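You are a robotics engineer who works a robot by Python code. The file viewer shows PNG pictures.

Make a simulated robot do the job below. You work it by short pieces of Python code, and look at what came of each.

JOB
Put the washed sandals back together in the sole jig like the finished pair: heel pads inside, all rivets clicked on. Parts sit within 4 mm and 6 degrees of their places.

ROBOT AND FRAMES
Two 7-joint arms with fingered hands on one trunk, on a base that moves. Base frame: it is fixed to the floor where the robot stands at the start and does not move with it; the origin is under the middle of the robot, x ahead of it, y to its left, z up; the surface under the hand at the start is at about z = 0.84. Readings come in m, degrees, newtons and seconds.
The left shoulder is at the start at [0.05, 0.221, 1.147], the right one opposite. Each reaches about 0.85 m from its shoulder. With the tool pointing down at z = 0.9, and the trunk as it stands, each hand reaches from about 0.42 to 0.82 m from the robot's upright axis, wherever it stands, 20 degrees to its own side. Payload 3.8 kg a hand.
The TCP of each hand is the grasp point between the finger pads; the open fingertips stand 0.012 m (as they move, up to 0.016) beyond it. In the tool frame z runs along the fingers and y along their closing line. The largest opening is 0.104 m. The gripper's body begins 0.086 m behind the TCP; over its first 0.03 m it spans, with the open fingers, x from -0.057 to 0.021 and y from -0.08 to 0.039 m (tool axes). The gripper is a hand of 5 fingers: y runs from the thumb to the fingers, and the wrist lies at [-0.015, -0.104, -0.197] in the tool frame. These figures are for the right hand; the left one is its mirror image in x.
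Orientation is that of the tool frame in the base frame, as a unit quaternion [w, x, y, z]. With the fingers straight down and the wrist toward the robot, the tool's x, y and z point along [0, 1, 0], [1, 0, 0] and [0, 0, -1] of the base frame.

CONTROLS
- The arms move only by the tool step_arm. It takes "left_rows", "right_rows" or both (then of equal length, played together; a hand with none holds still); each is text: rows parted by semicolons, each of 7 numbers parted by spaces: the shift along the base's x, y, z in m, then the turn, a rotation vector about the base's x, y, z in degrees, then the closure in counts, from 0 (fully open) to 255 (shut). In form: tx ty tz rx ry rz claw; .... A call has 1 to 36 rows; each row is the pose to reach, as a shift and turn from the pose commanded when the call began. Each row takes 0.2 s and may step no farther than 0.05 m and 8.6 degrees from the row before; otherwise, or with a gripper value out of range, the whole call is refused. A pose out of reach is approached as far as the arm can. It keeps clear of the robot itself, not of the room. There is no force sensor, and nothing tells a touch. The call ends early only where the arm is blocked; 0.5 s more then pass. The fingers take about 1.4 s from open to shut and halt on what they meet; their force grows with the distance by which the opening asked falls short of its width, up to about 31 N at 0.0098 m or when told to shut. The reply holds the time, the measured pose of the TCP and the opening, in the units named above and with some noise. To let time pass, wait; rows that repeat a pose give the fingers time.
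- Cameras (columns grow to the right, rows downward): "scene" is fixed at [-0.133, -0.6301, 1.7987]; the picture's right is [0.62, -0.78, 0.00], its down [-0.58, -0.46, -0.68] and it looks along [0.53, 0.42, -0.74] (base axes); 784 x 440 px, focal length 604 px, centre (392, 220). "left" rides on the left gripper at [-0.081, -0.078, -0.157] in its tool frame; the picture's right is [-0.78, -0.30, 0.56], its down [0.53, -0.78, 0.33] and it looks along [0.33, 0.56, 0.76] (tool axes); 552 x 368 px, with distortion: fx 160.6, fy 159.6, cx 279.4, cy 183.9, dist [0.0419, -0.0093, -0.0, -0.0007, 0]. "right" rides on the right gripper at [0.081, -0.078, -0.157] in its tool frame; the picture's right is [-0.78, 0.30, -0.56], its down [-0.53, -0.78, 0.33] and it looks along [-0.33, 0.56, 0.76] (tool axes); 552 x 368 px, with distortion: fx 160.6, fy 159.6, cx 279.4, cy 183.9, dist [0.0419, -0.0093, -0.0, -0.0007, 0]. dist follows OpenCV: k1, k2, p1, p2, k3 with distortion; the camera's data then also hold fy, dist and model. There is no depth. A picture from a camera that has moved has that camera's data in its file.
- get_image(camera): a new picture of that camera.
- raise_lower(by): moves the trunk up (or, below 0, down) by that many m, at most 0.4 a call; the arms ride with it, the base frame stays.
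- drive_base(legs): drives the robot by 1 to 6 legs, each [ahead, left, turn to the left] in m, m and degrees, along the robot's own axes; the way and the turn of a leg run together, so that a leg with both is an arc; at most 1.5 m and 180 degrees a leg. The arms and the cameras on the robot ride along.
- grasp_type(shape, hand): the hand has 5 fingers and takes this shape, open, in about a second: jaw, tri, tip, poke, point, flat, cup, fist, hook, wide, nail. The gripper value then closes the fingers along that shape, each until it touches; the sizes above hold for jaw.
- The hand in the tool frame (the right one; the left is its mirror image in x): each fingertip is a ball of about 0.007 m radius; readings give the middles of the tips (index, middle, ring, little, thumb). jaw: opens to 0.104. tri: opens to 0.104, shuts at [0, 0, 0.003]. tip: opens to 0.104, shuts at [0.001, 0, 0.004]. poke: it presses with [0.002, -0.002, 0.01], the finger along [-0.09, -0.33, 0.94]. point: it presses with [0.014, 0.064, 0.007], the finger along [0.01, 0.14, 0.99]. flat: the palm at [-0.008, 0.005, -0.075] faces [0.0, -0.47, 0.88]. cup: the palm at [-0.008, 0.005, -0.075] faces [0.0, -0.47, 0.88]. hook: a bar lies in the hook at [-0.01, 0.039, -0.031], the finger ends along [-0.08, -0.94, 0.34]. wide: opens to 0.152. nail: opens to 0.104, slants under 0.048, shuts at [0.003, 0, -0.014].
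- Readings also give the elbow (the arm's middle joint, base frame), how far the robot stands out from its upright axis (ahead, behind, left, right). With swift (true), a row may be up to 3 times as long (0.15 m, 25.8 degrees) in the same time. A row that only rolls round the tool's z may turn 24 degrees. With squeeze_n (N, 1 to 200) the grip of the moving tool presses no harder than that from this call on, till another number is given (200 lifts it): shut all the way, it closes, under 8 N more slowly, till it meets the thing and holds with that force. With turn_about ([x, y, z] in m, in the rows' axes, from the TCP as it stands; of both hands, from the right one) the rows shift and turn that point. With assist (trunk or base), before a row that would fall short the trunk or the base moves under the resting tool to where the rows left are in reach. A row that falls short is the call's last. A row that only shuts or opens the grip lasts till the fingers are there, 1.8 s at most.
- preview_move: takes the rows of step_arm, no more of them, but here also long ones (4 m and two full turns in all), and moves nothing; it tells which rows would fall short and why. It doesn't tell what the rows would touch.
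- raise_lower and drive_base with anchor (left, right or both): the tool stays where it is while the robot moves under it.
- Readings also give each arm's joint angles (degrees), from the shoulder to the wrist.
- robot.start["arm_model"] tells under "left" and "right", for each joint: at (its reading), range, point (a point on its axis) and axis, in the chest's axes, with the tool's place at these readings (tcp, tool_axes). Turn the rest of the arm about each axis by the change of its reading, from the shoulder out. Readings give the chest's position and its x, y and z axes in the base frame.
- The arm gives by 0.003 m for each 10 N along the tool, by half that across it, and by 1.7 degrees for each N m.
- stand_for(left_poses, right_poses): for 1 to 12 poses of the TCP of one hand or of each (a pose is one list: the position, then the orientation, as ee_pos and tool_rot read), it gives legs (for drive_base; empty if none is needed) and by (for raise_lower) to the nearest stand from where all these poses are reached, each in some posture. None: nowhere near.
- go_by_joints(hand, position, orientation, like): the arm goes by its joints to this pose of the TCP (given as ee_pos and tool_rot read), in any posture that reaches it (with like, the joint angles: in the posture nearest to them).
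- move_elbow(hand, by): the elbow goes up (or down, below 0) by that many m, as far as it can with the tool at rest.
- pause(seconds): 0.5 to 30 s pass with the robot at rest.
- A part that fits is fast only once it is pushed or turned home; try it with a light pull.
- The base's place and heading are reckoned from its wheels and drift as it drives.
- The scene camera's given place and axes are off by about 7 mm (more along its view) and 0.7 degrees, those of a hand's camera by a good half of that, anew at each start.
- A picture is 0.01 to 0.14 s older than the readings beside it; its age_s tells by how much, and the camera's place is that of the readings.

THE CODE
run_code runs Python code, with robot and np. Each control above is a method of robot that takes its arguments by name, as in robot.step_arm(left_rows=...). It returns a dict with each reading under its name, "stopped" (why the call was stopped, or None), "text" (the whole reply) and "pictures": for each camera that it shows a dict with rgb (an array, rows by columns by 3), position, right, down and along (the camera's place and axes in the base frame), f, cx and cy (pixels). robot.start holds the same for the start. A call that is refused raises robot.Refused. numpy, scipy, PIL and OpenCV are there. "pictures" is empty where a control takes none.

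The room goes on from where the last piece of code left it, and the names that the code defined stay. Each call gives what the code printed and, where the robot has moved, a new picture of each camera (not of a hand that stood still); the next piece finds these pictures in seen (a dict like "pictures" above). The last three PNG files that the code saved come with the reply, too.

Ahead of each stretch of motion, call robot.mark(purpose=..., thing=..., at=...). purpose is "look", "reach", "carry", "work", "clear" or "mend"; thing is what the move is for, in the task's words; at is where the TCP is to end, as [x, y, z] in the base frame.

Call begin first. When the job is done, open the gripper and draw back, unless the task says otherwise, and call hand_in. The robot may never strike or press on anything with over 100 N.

Request:
begin()

```text
The code runs in /workdir/runs/start0.
t: 0.0
left_ee_pos: [0.4676, 0.0955, 1.1176]
left_tool_rot: [0.0, 0.707, 0.707, 0.0]
left_grip_width: 0.1037
left_shape: jaw
left_fingertips: [[-0.0062, 0.0583, 0.0026], [0.0114, 0.0592, 0.0031], [0.028, 0.0605, 0.0006], [0.0427, 0.0564, -0.0189], [0.0002, -0.0594, 0.0014]]
left_joint angles: [86.2, 33.5, -46.6, 117.9, 57.6, -115.2, 61.3]
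left_elbow: [0.3037, 0.3656, 1.1138]
right_ee_pos: [0.4018, -0.2783, 1.0811]
right_tool_rot: [0.0, 0.707, 0.707, 0.0]
right_grip_width: 0.1035
right_shape: jaw
right_fingertips: [[0.0058, 0.0578, 0.0025], [-0.0114, 0.0588, 0.0036], [-0.0283, 0.0593, 0.0002], [-0.0424, 0.0569, -0.0191], [0.0005, -0.0591, 0.0018]]
right_joint angles: [45.4, 82.8, -7.3, 136.0, 80.0, -90.4, 46.4]
right_elbow: [0.0944, -0.5101, 1.1317]
trunk travel left (down, up): [-0.225, 0.231]
robot x, y, heading: [-0.0025, -0.0038, -0.1]
stands out: [0.544, 0.316, 0.437, 0.582]
chest position: [0.0111, 0.0002, 1.1524]
chest axes: [[0.99, 0.0, -0.1411], [0.0, 1.0, 0.0001], [0.1411, -0.0001, 0.99]]
at 0 s; pictures: scene, right, left
```

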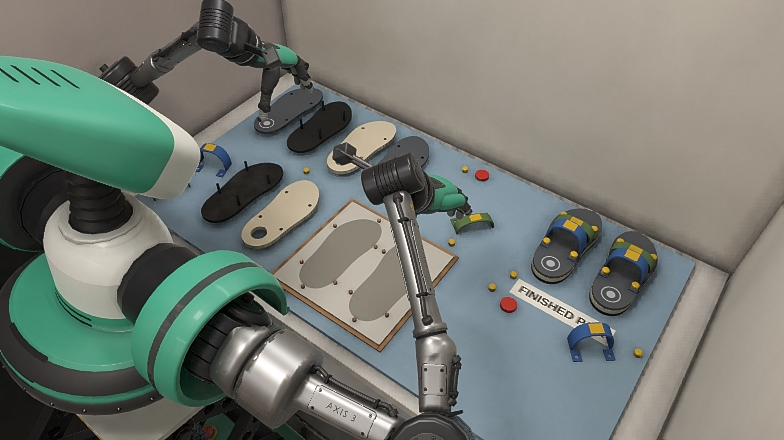

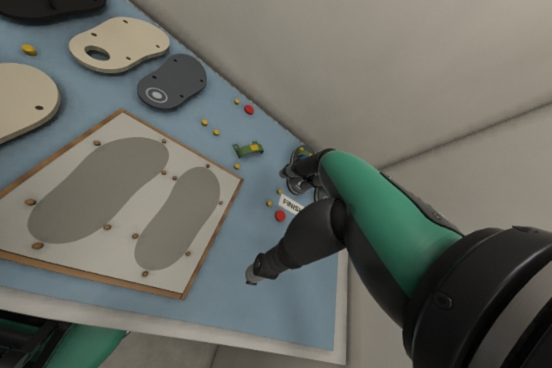

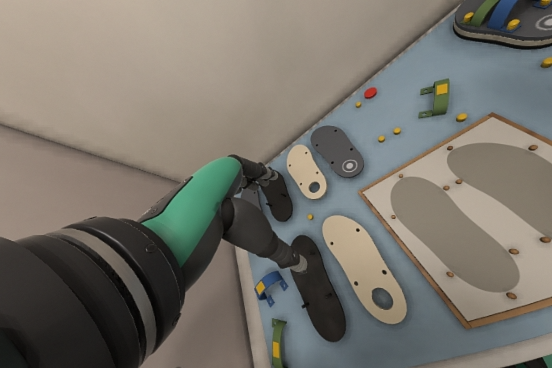

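```python
from PIL import Image
import cv2, os
print(robot.start.keys())
for k,v in robot.start.items():
    if k not in ('pictures','text'): print(k, v)
P=robot.start['pictures']
for c in P:
    print(c,{k:v for k,v in P[c].items() if k!='rgb'})
    Image.fromarray(P[c]['rgb']).save(f's0_{c}.png')
def crop(img,x0,y0,x1,y1,s,name):
    im=Image.fromarray(img[y0:y1,x0:x1]).resize(((x1-x0)*s,(y1-y0)*s),Image.BICUBIC); im.save(name)
sc=P['scene']['rgb']
crop(sc,170,70,450,270,5,'a.png')
crop(sc,430,150,700,380,5,'b.png')
crop(sc,260,180,480,360,6,'c.png')
print(os.getcwd(), [m for m in dir(robot) if not m.startswith('_')])
```

```text
dict_keys(['stopped', 'text', 't', 'left_ee_pos', 'left_tool_rot', 'left_grip_width', 'left_shape', 'left_fingertips', 'left_joint angles', 'left_elbow', 'right_ee_pos', 'right_tool_rot', 'right_grip_width', 'right_shape', 'right_fingertips', 'right_joint angles', 'right_elbow', 'trunk travel left (down, up)', 'robot x, y, heading', 'stands out', 'chest position', 'chest axes', 'pictures', 'arm_model'])
stopped None
t 0.0
left_ee_pos [0.4676, 0.0955, 1.1176]
left_tool_rot [0.0, 0.707, 0.707, 0.0]
left_grip_width 0.1037
left_shape jaw
left_fingertips [[-0.0062, 0.0583, 0.0026], [0.0114, 0.0592, 0.0031], [0.028, 0.0605, 0.0006], [0.0427, 0.0564, -0.0189], [0.0002, -0.0594, 0.0014]]
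left_joint angles [86.2, 33.5, -46.6, 117.9, 57.6, -115.2, 61.3]
left_elbow [0.3037, 0.3656, 1.1138]
right_ee_pos [0.4018, -0.2783, 1.0811]
right_tool_rot [0.0, 0.707, 0.707, 0.0]
right_grip_width 0.1035
right_shape jaw
right_fingertips [[0.0058, 0.0578, 0.0025], [-0.0114, 0.0588, 0.0036], [-0.0283, 0.0593, 0.0002], [-0.0424, 0.0569, -0.0191], [0.0005, -0.0591, 0.0018]]
right_joint angles [45.4, 82.8, -7.3, 136.0, 80.0, -90.4, 46.4]
right_elbow [0.0944, -0.5101, 1.1317]
trunk travel left (down, up) [-0.225, 0.231]
robot x, y, heading [-0.0025, -0.0038, -0.1]
stands out [0.544, 0.316, 0.437, 0.582]
chest position [0.0111, 0.0002, 1.1524]
chest axes [[0.99, 0.0, -0.1411], [0.0, 1.0, 0.0001], [0.1411, -0.0001, 0.99]]
arm_model {'left': {'at': [86.23, 33.53, -46.65, 117.85, 57.57, -115.17, 61.32], 'range': [[-66.0, 170.0], [-23.0, 147.0], [-147.0, 147.0], [2.0, 144.0], [-164.0, 164.0], [-115.0, 115.0], [-172.0, 172.0]], 'point': [[0.0397, 0.1521, 0.0002], [0.0397, 0.2212, 0.0002], [0.1126, 0.2696, -0.0046], [0.2958, 0.3645, 0.0037], [0.3243, 0.2873, 0.0752], [0.3255, 0.1102, 0.2108], [0.3645, 0.1102, 0.172]], 'axis': [[0.0, -1.0, 0.0001], [0.0656, 0.0001, 0.9978], [-0.8318, -0.5524, 0.0547], [0.3307, -0.5723, -0.7504], [-0.0055, 0.794, -0.6079], [-0.6192, -0.4801, -0.6214], [-0.7083, -0.0001, 0.7059]], 'slides': [False, False, False, False, False, False, False], 'tcp': [0.4567, 0.0952, 0.0302], 'tool_axes': [[-0.0002, 1.0, -0.0001], [0.99, 0.0002, 0.1409], [0.1409, 0.0, -0.99]]}, 'right': {'at': [45.42, 82.79, -7.29, 135.99, 80.01, -90.39, 46.43], 'range': [[-66.0, 170.0], [-23.0, 147.0], [-147.0, 147.0], [2.0, 144.0], [-164.0, 164.0], [-115.0, 115.0], [-172.0, 172.0]], 'point': [[0.0397, -0.152, 0.0002], [0.0397, -0.221, 0.0002], [0.0475, -0.308, -0.0075], [0.089, -0.5103,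 -0.0072], [0.1581, -0.4543, 0.0559], [0.2655, -0.2927, 0.1659], [0.3045, -0.2927, 0.127]], 'axis': [[0.0, -1.0, 0.0001], [-0.7017, 0.0, -0.7125], [0.0894, -0.9921, -0.088], [-0.6121, -0.1244, 0.7809], [0.4815, 0.7247, 0.4929], [0.5115, -0.6891, 0.5134], [0.7084, -0.0001, -0.7058]], 'slides': [False, False, False, False, False, False, False], 'tcp': [0.3967, -0.2777, -0.0147], 'tool_axes': [[-0.0001, 1.0, -0.0002], [0.99, 0.0001, 0.141], [0.141, -0.0001, -0.99]]}}
scene {'position': array([-0.133 , -0.6301,  1.7987]), 'right': array([ 0.6221, -0.7829,  0.    ]), 'down': array([-0.5772, -0.4587, -0.6756]), 'along': array([ 0.5289,  0.4203, -0.7373]), 'f': 604.4, 'cx': 392.0, 'cy': 220.0, 'age_s': 0.074}
right {'position': array([ 0.3231, -0.1965,  1.239 ]), 'right': array([ 0.2965, -0.7761,  0.5566]), 'down': array([-0.7767, -0.5351, -0.3324]), 'along': array([ 0.5558, -0.3338, -0.7614]), 'f': 160.6, 'cx': 279.4, 'cy': 183.9, 'fy': 159.6, 'dist': array([ 0.0419, -0.0093, -0.    , -0.0007,  0.    ]), 'model': 'radial', 'age_s': 0.083}
left {'position': array([0.3899, 0.0145, 1.2737]), 'right': array([-0.2975, -0.775 , -0.5575]), 'down': array([-0.7765,  0.5362, -0.331 ]), 'along': array([ 0.5554,  0.3344, -0.7613]), 'f': 160.6, 'cx': 279.4, 'cy': 183.9, 'fy': 159.6, 'dist': array([ 0.0419, -0.0093, -0.    , -0.0007,  0.    ]), 'model': 'radial', 'age_s': 0.08}
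/workdir/runs/start0 ['Refused', 'start']
at 0 s; pictures: a.png, b.png, c.png
```

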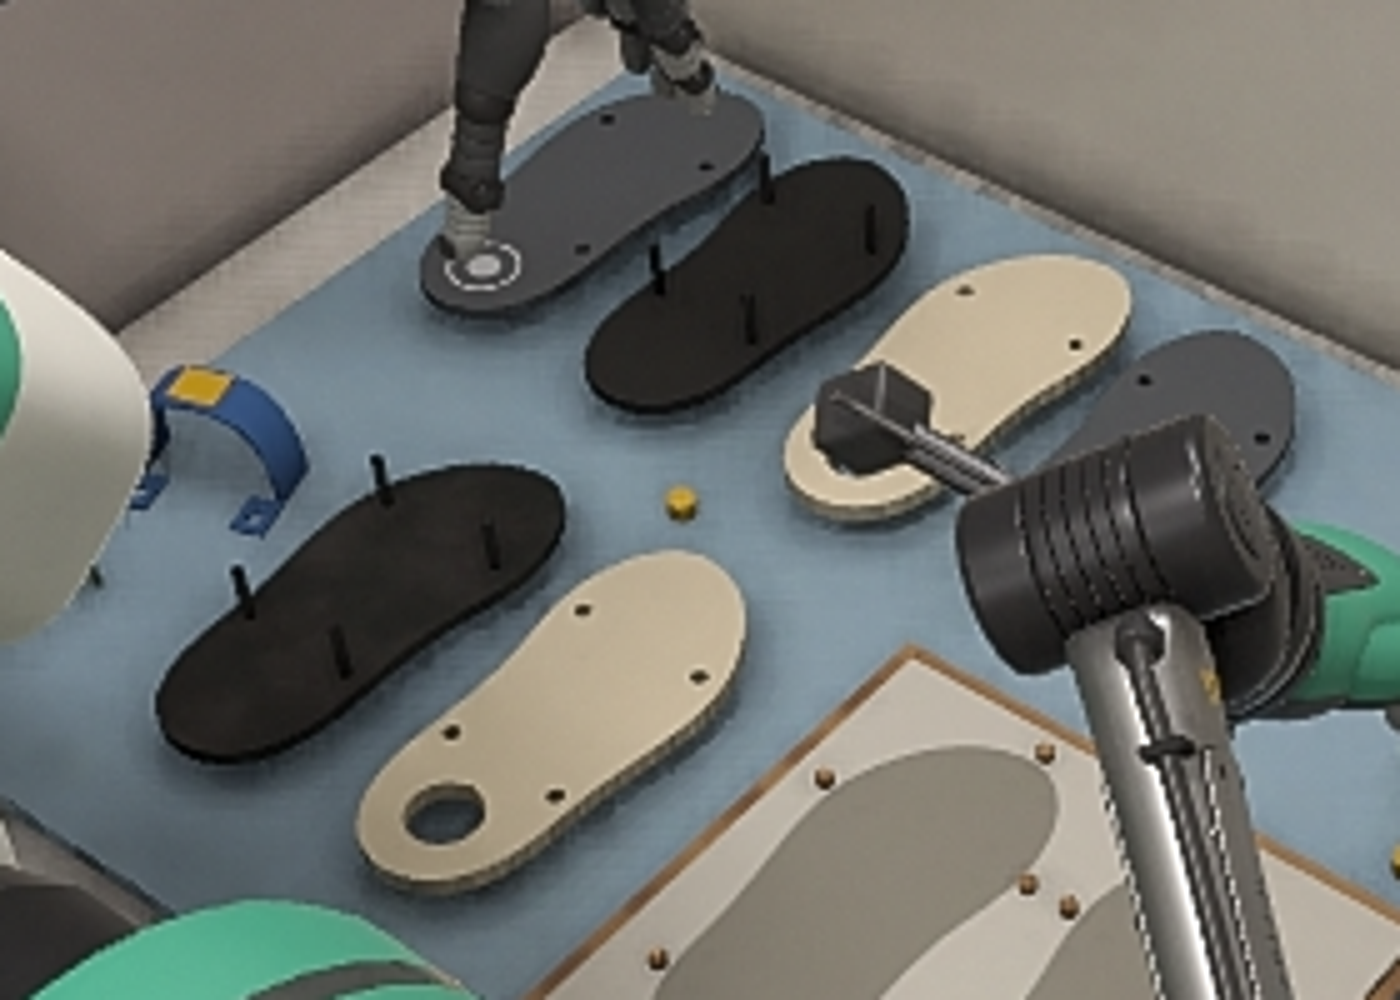

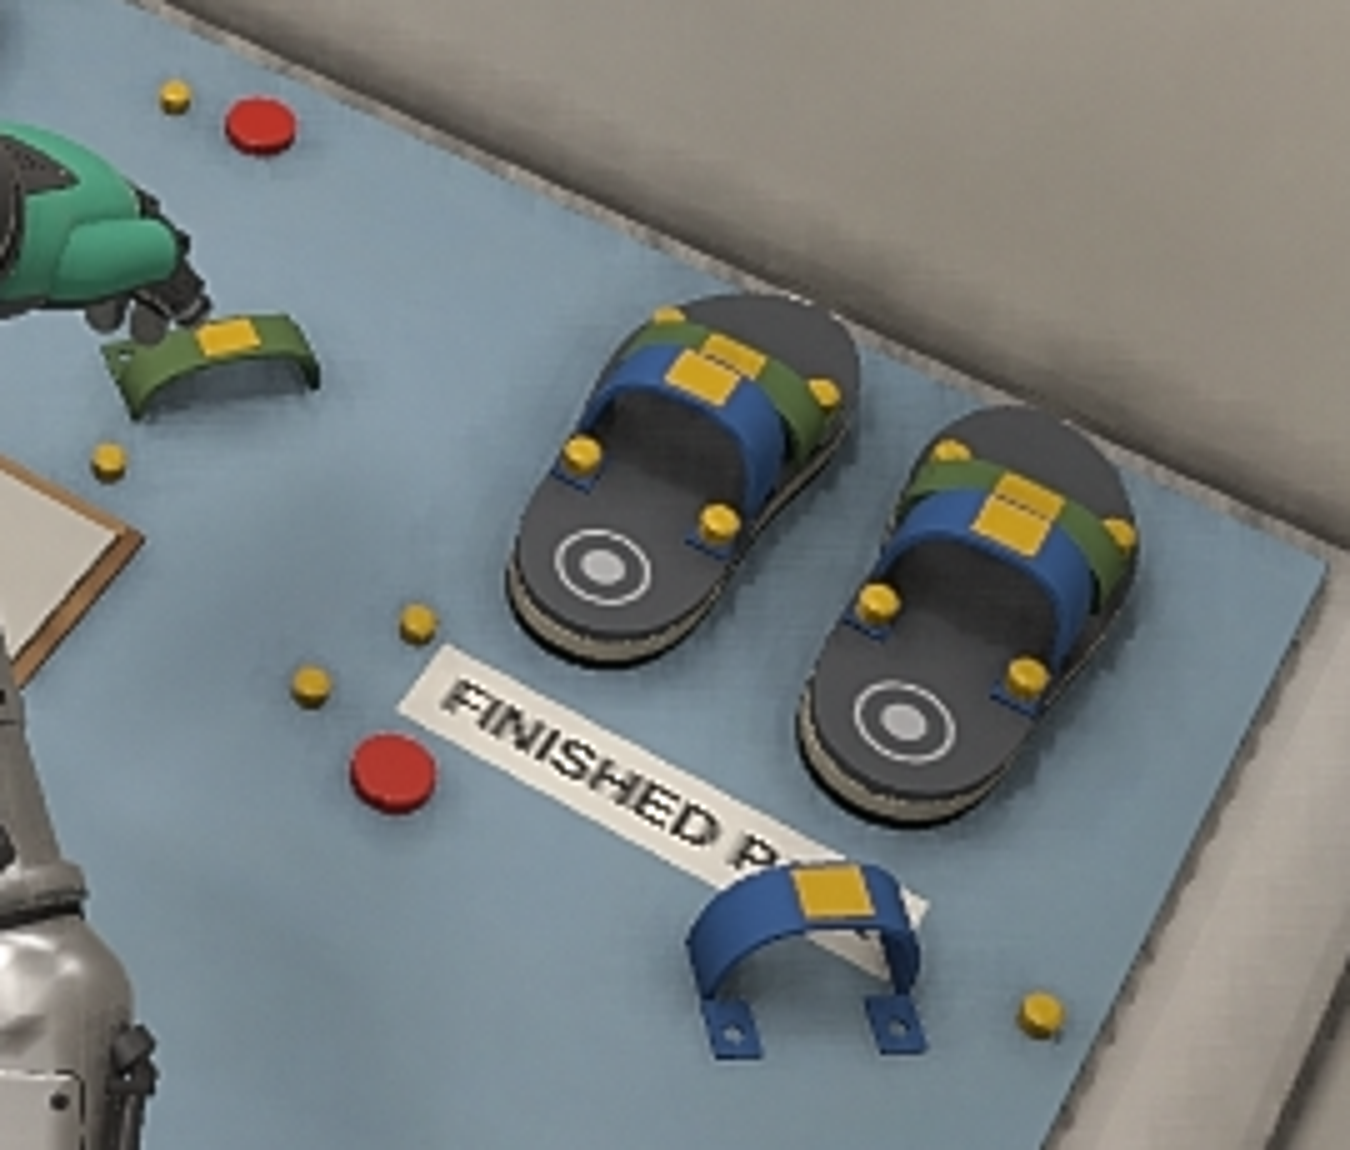

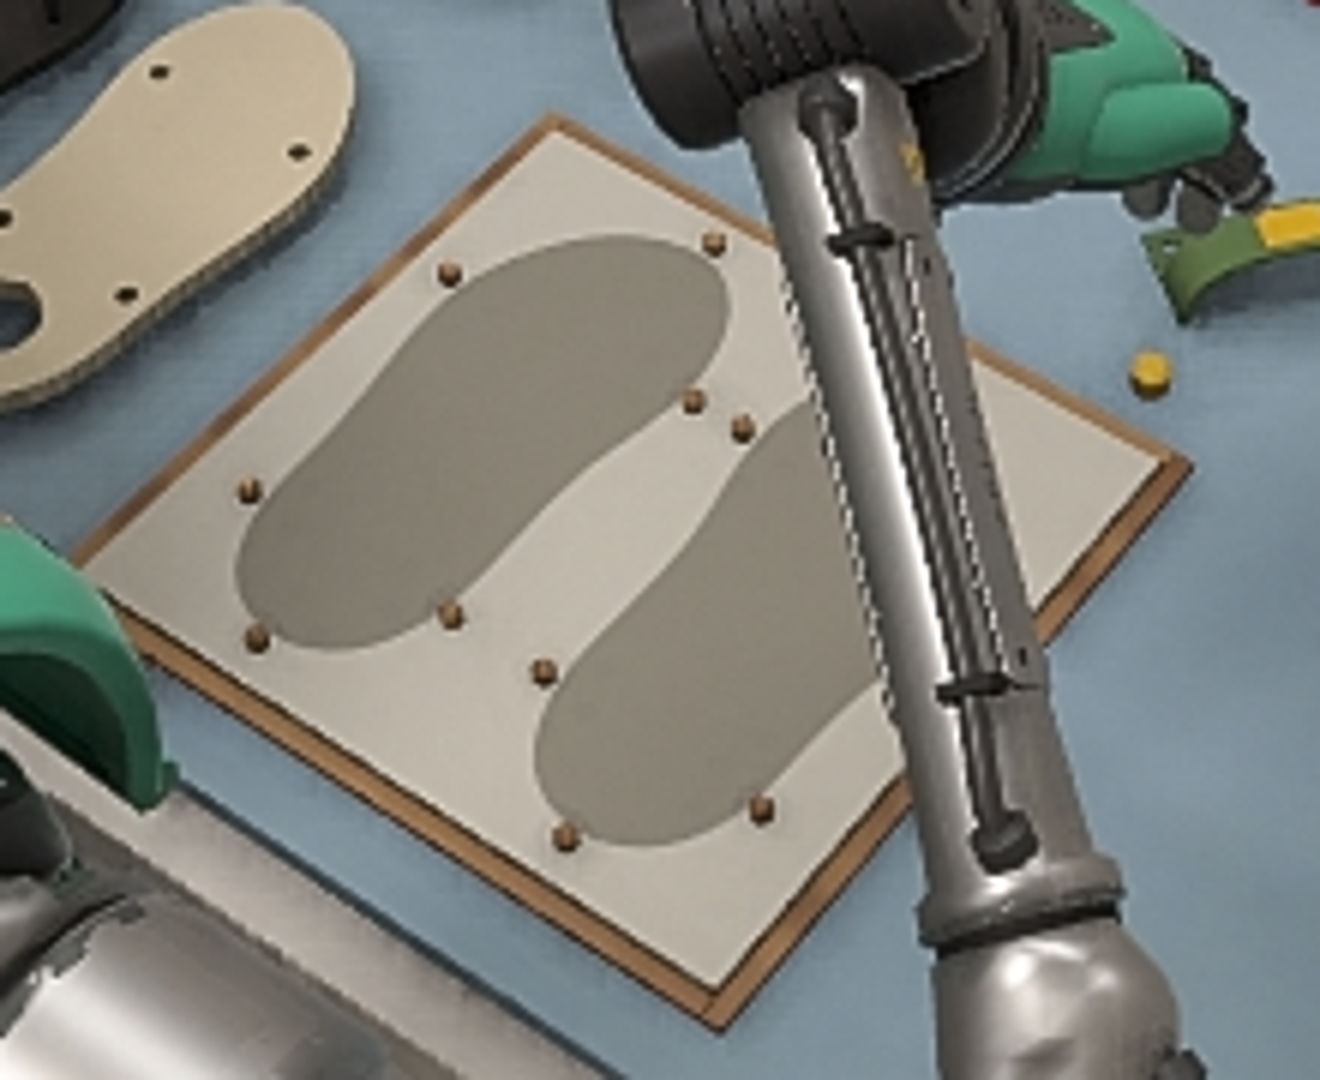

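```python
from scipy.spatial.transform import Rotation as Rot
from scipy.optimize import least_squares
import time, pickle
def grab(c,n=6):
    ims=[];ps=[]
    for i in range(n):
        r=robot.get_image(camera=c); p=r['pictures'][c]; ims.append(p['rgb'].astype(np.float32)); ps.append(p)
    q=dict(ps[-1]); q['rgb']=np.clip(np.mean(ims,0)+.5,0,255).astype(np.uint8); q['f32']=np.mean(ims,0)
    for k in ('position','right','down','along'): q[k]=np.mean([p[k] for p in ps],0)
    q['name']=c
    q['read']={k:v for k,v in r.items() if k not in('pictures','text')}
    return q
def camR(p):
    M=np.array([p['right'],p['down'],p['along']]); U,S,V=np.linalg.svd(M); return U@V
def proj(p,X):
    X=np.asarray(X,float); c=(X-p['position'])@camR(p).T
    x=c[...,0]/c[...,2]; y=c[...,1]/c[...,2]
    if 'dist' in p:
        k1,k2,p1,p2,k3=p['dist']; r2=x*x+y*y; g=1+k1*r2+k2*r2*r2+k3*r2**3
        x,y=x*g+2*p1*x*y+p2*(r2+2*x*x), y*g+p1*(r2+2*y*y)+2*p2*x*y
        bad=(r2>6)|(c[...,2]<=0)
        x=np.where(bad,-100,x)
    return np.stack([p['f']*x+p['cx'],p.get('fy',p['f'])*y+p['cy']],-1)
def ray(p,uv):
    uv=np.asarray(uv,float); xd=(uv[...,0]-p['cx'])/p['f']; yd=(uv[...,1]-p['cy'])/p.get('fy',p['f'])
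    x,y=xd.copy(),yd.copy()
    if 'dist' in p:
        k1,k2,p1,p2,k3=p['dist']
        for i in range(40):
            r2=x*x+y*y; g=1+k1*r2+k2*r2*r2+k3*r2**3
            x,y=(xd-2*p1*x*y-p2*(r2+2*x*x))/g,(yd-p1*(r2+2*y*y)-2*p2*x*y)/g
    d=np.stack([x,y,np.ones_like(x)],-1)@camR(p); return d/np.linalg.norm(d,axis=-1,keepdims=True)
def onz(p,uv,z):
    d=ray(p,uv); t=(z-p['position'][2])/d[...,2]; return p['position']+d*t[...,None]
def ortho(p,z,x0,x1,y0,y1,res=0.001,grid=0.05,name=None,gain=1):
    # picture: up = +x, left = +y
    xs=np.arange(x1,x0,-res); ys=np.arange(y1,y0,-res)
    X,Y=np.meshgrid(xs,ys,indexing='ij'); uv=proj(p,np.stack([X,Y,np.full_like(X,z)],-1)).astype(np.float32)
    im=cv2.remap(p['rgb'],uv[...,0],uv[...,1],cv2.INTER_CUBIC)
    if gain!=1: im=(255*(im/255.)**(1/gain)).astype(np.uint8)
    if grid:
        o=im.copy()
        for x in np.arange(np.ceil(x0/grid)*grid,x1,grid):
            r=int(round((x1-x)/res)); cv2.line(o,(0,r),(o.shape[1],r),(255,255,255),1)
        for y in np.arange(np.ceil(y0/grid)*grid,y1,grid):
            c=int(round((y1-y)/res)); cv2.line(o,(c,0),(c,o.shape[0]),(255,255,255),1)
        im=cv2.addWeighted(im,.8,o,.2,0)
        for x in np.arange(np.ceil(x0/grid)*grid,x1,grid):
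            r=int(round((x1-x)/res)); cv2.putText(im,f'{x:.2f}',(0,r),0,.4,(255,0,255),1)
        for y in np.arange(np.ceil(y0/grid)*grid,y1,grid):
            c=int(round((y1-y)/res)); cv2.putText(im,f'{y:.2f}',(c-15,12),0,.4,(255,0,255),1)
    if name: Image.fromarray(im).save(name)
    return im
S0={c:grab(c,8) for c in ('scene','left','right')}
print(S0['left']['read']['t'])
for c in S0: ortho(S0[c],0.84,0.2,0.9,-0.8,0.6,name=f'o_{c}.png')
```

```text
Traceback (most recent call last):
  File "code2", line 56, in <module>
    print(S0['left']['read']['t'])
          ~~~~~~~~~~~~~~~~~~^^^^^
KeyError: 't'
at 0 s; pictures: none, as the robot has not moved
```

```python
print(S0['left']['read'])
r=robot.get_image(camera='left'); print(r['text'])
for c in S0: ortho(S0[c],0.84,0.2,0.9,-0.8,0.6,name=f'o_{c}.png')
```

```text
{'stopped': None, 'taken': ''}
taken
at 0 s; pictures: o_scene.png, o_left.png, o_right.png
```

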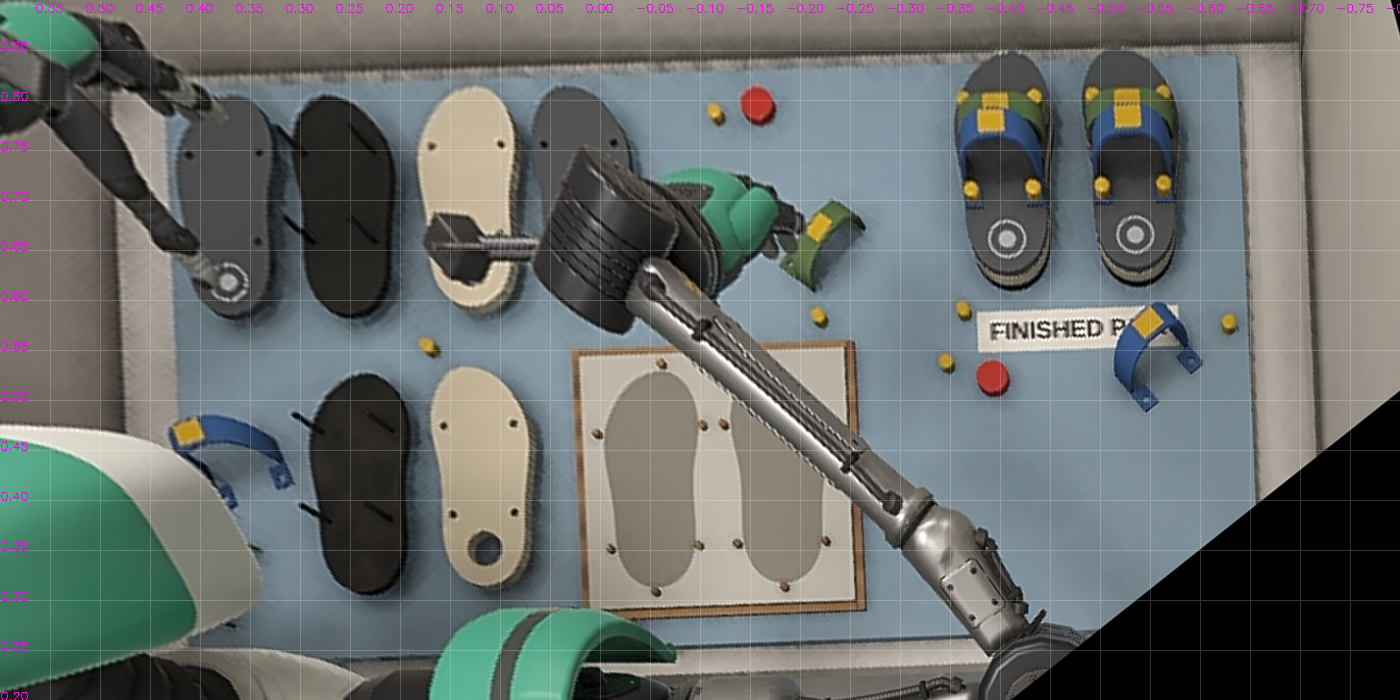

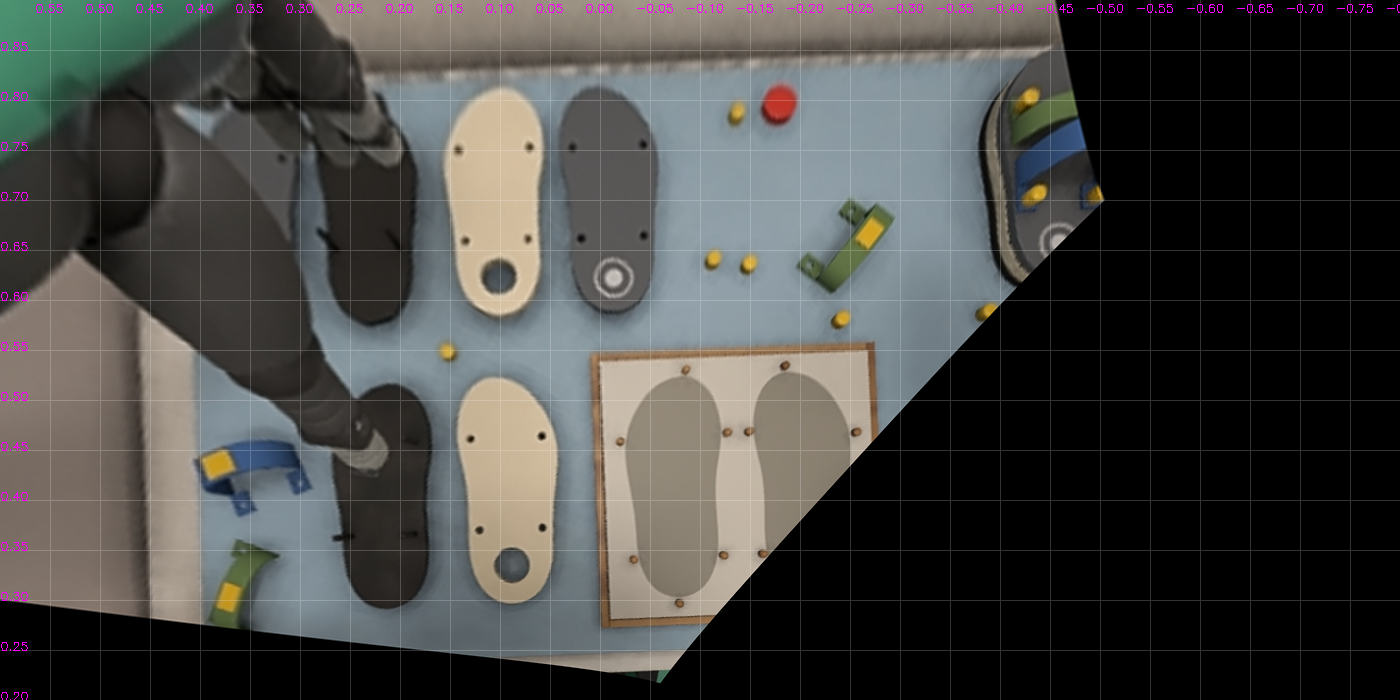

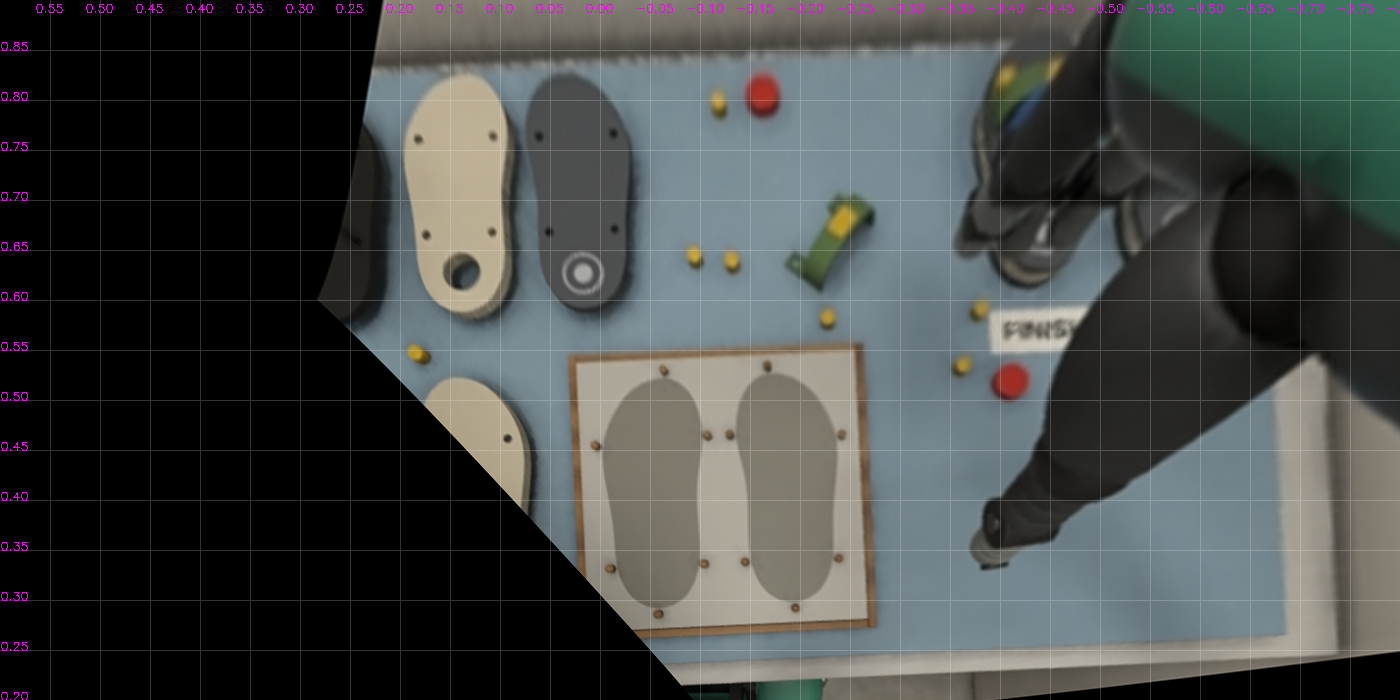

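```python
def q2R(q): return Rot.from_quat([q[1],q[2],q[3],q[0]]).as_matrix()
def R2q(R):
    q=Rot.from_matrix(R).as_quat(); return [q[3],q[0],q[1],q[2]]
def zoom(p,x0,y0,x1,y1,s,name=None,pts=None,gain=1,tick=10):
    im=p['rgb']
    if gain!=1: im=(255*(p.get('f32',im)/255.)**(1/gain)).astype(np.uint8)
    M=np.array([[s,0,-x0*s],[0,s,-y0*s]],float)
    o=cv2.warpAffine(im,M,(int((x1-x0)*s),int((y1-y0)*s)),flags=cv2.INTER_CUBIC)
    if tick:
        for x in range(int(np.ceil(x0/tick))*tick,int(x1),tick):
            c=int((x-x0)*s); cv2.line(o,(c,0),(c,6),(255,0,255),1); cv2.putText(o,str(x),(c-12,18),0,.35,(255,0,255),1)
        for y in range(int(np.ceil(y0/tick))*tick,int(y1),tick):
            c=int((y-y0)*s); cv2.line(o,(0,c),(6,c),(255,0,255),1); cv2.putText(o,str(y),(8,c+4),0,.35,(255,0,255),1)
    if pts is not None:
        for u,v in np.reshape(pts,(-1,2)):
            cv2.circle(o,(int(round((u-x0)*s*16)),int(round((v-y0)*s*16))),24,(255,0,0),-1,cv2.LINE_AA,4)
    if name: Image.fromarray(o).save(name)
    return o
st=robot.start
for h in ('left','right'):
    T=np.array(st[h+'_fingertips'])@q2R(st[h+'_tool_rot']).T+st[h+'_ee_pos']
    uv=proj(S0[h],T); print(h,uv.round(1))
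zoom(S0['left'],230,70,552,368,4,'a.png',pts=proj(S0['left'],np.array(st['left_fingertips'])@q2R(st['left_tool_rot']).T+st['left_ee_pos']),gain=1.4,tick=20)
zoom(S0['right'],0,0,360,310,4,'b.png',pts=uv,gain=1.4,tick=20)
zoom(S0['scene'],500,195,680,375,7,'c.png',gain=1.4)
```

```text
left [[272.2 174.5]
 [262.8 181.1]
 [253.  186. ]
 [236.  189.4]
 [299.4 267.5]]
right [[286.7 175.3]
 [295.6 181.7]
 [305.8 186.8]
 [322.3 189.1]
 [259.  266.1]]
at 0 s; pictures: a.png, b.png, c.png
```

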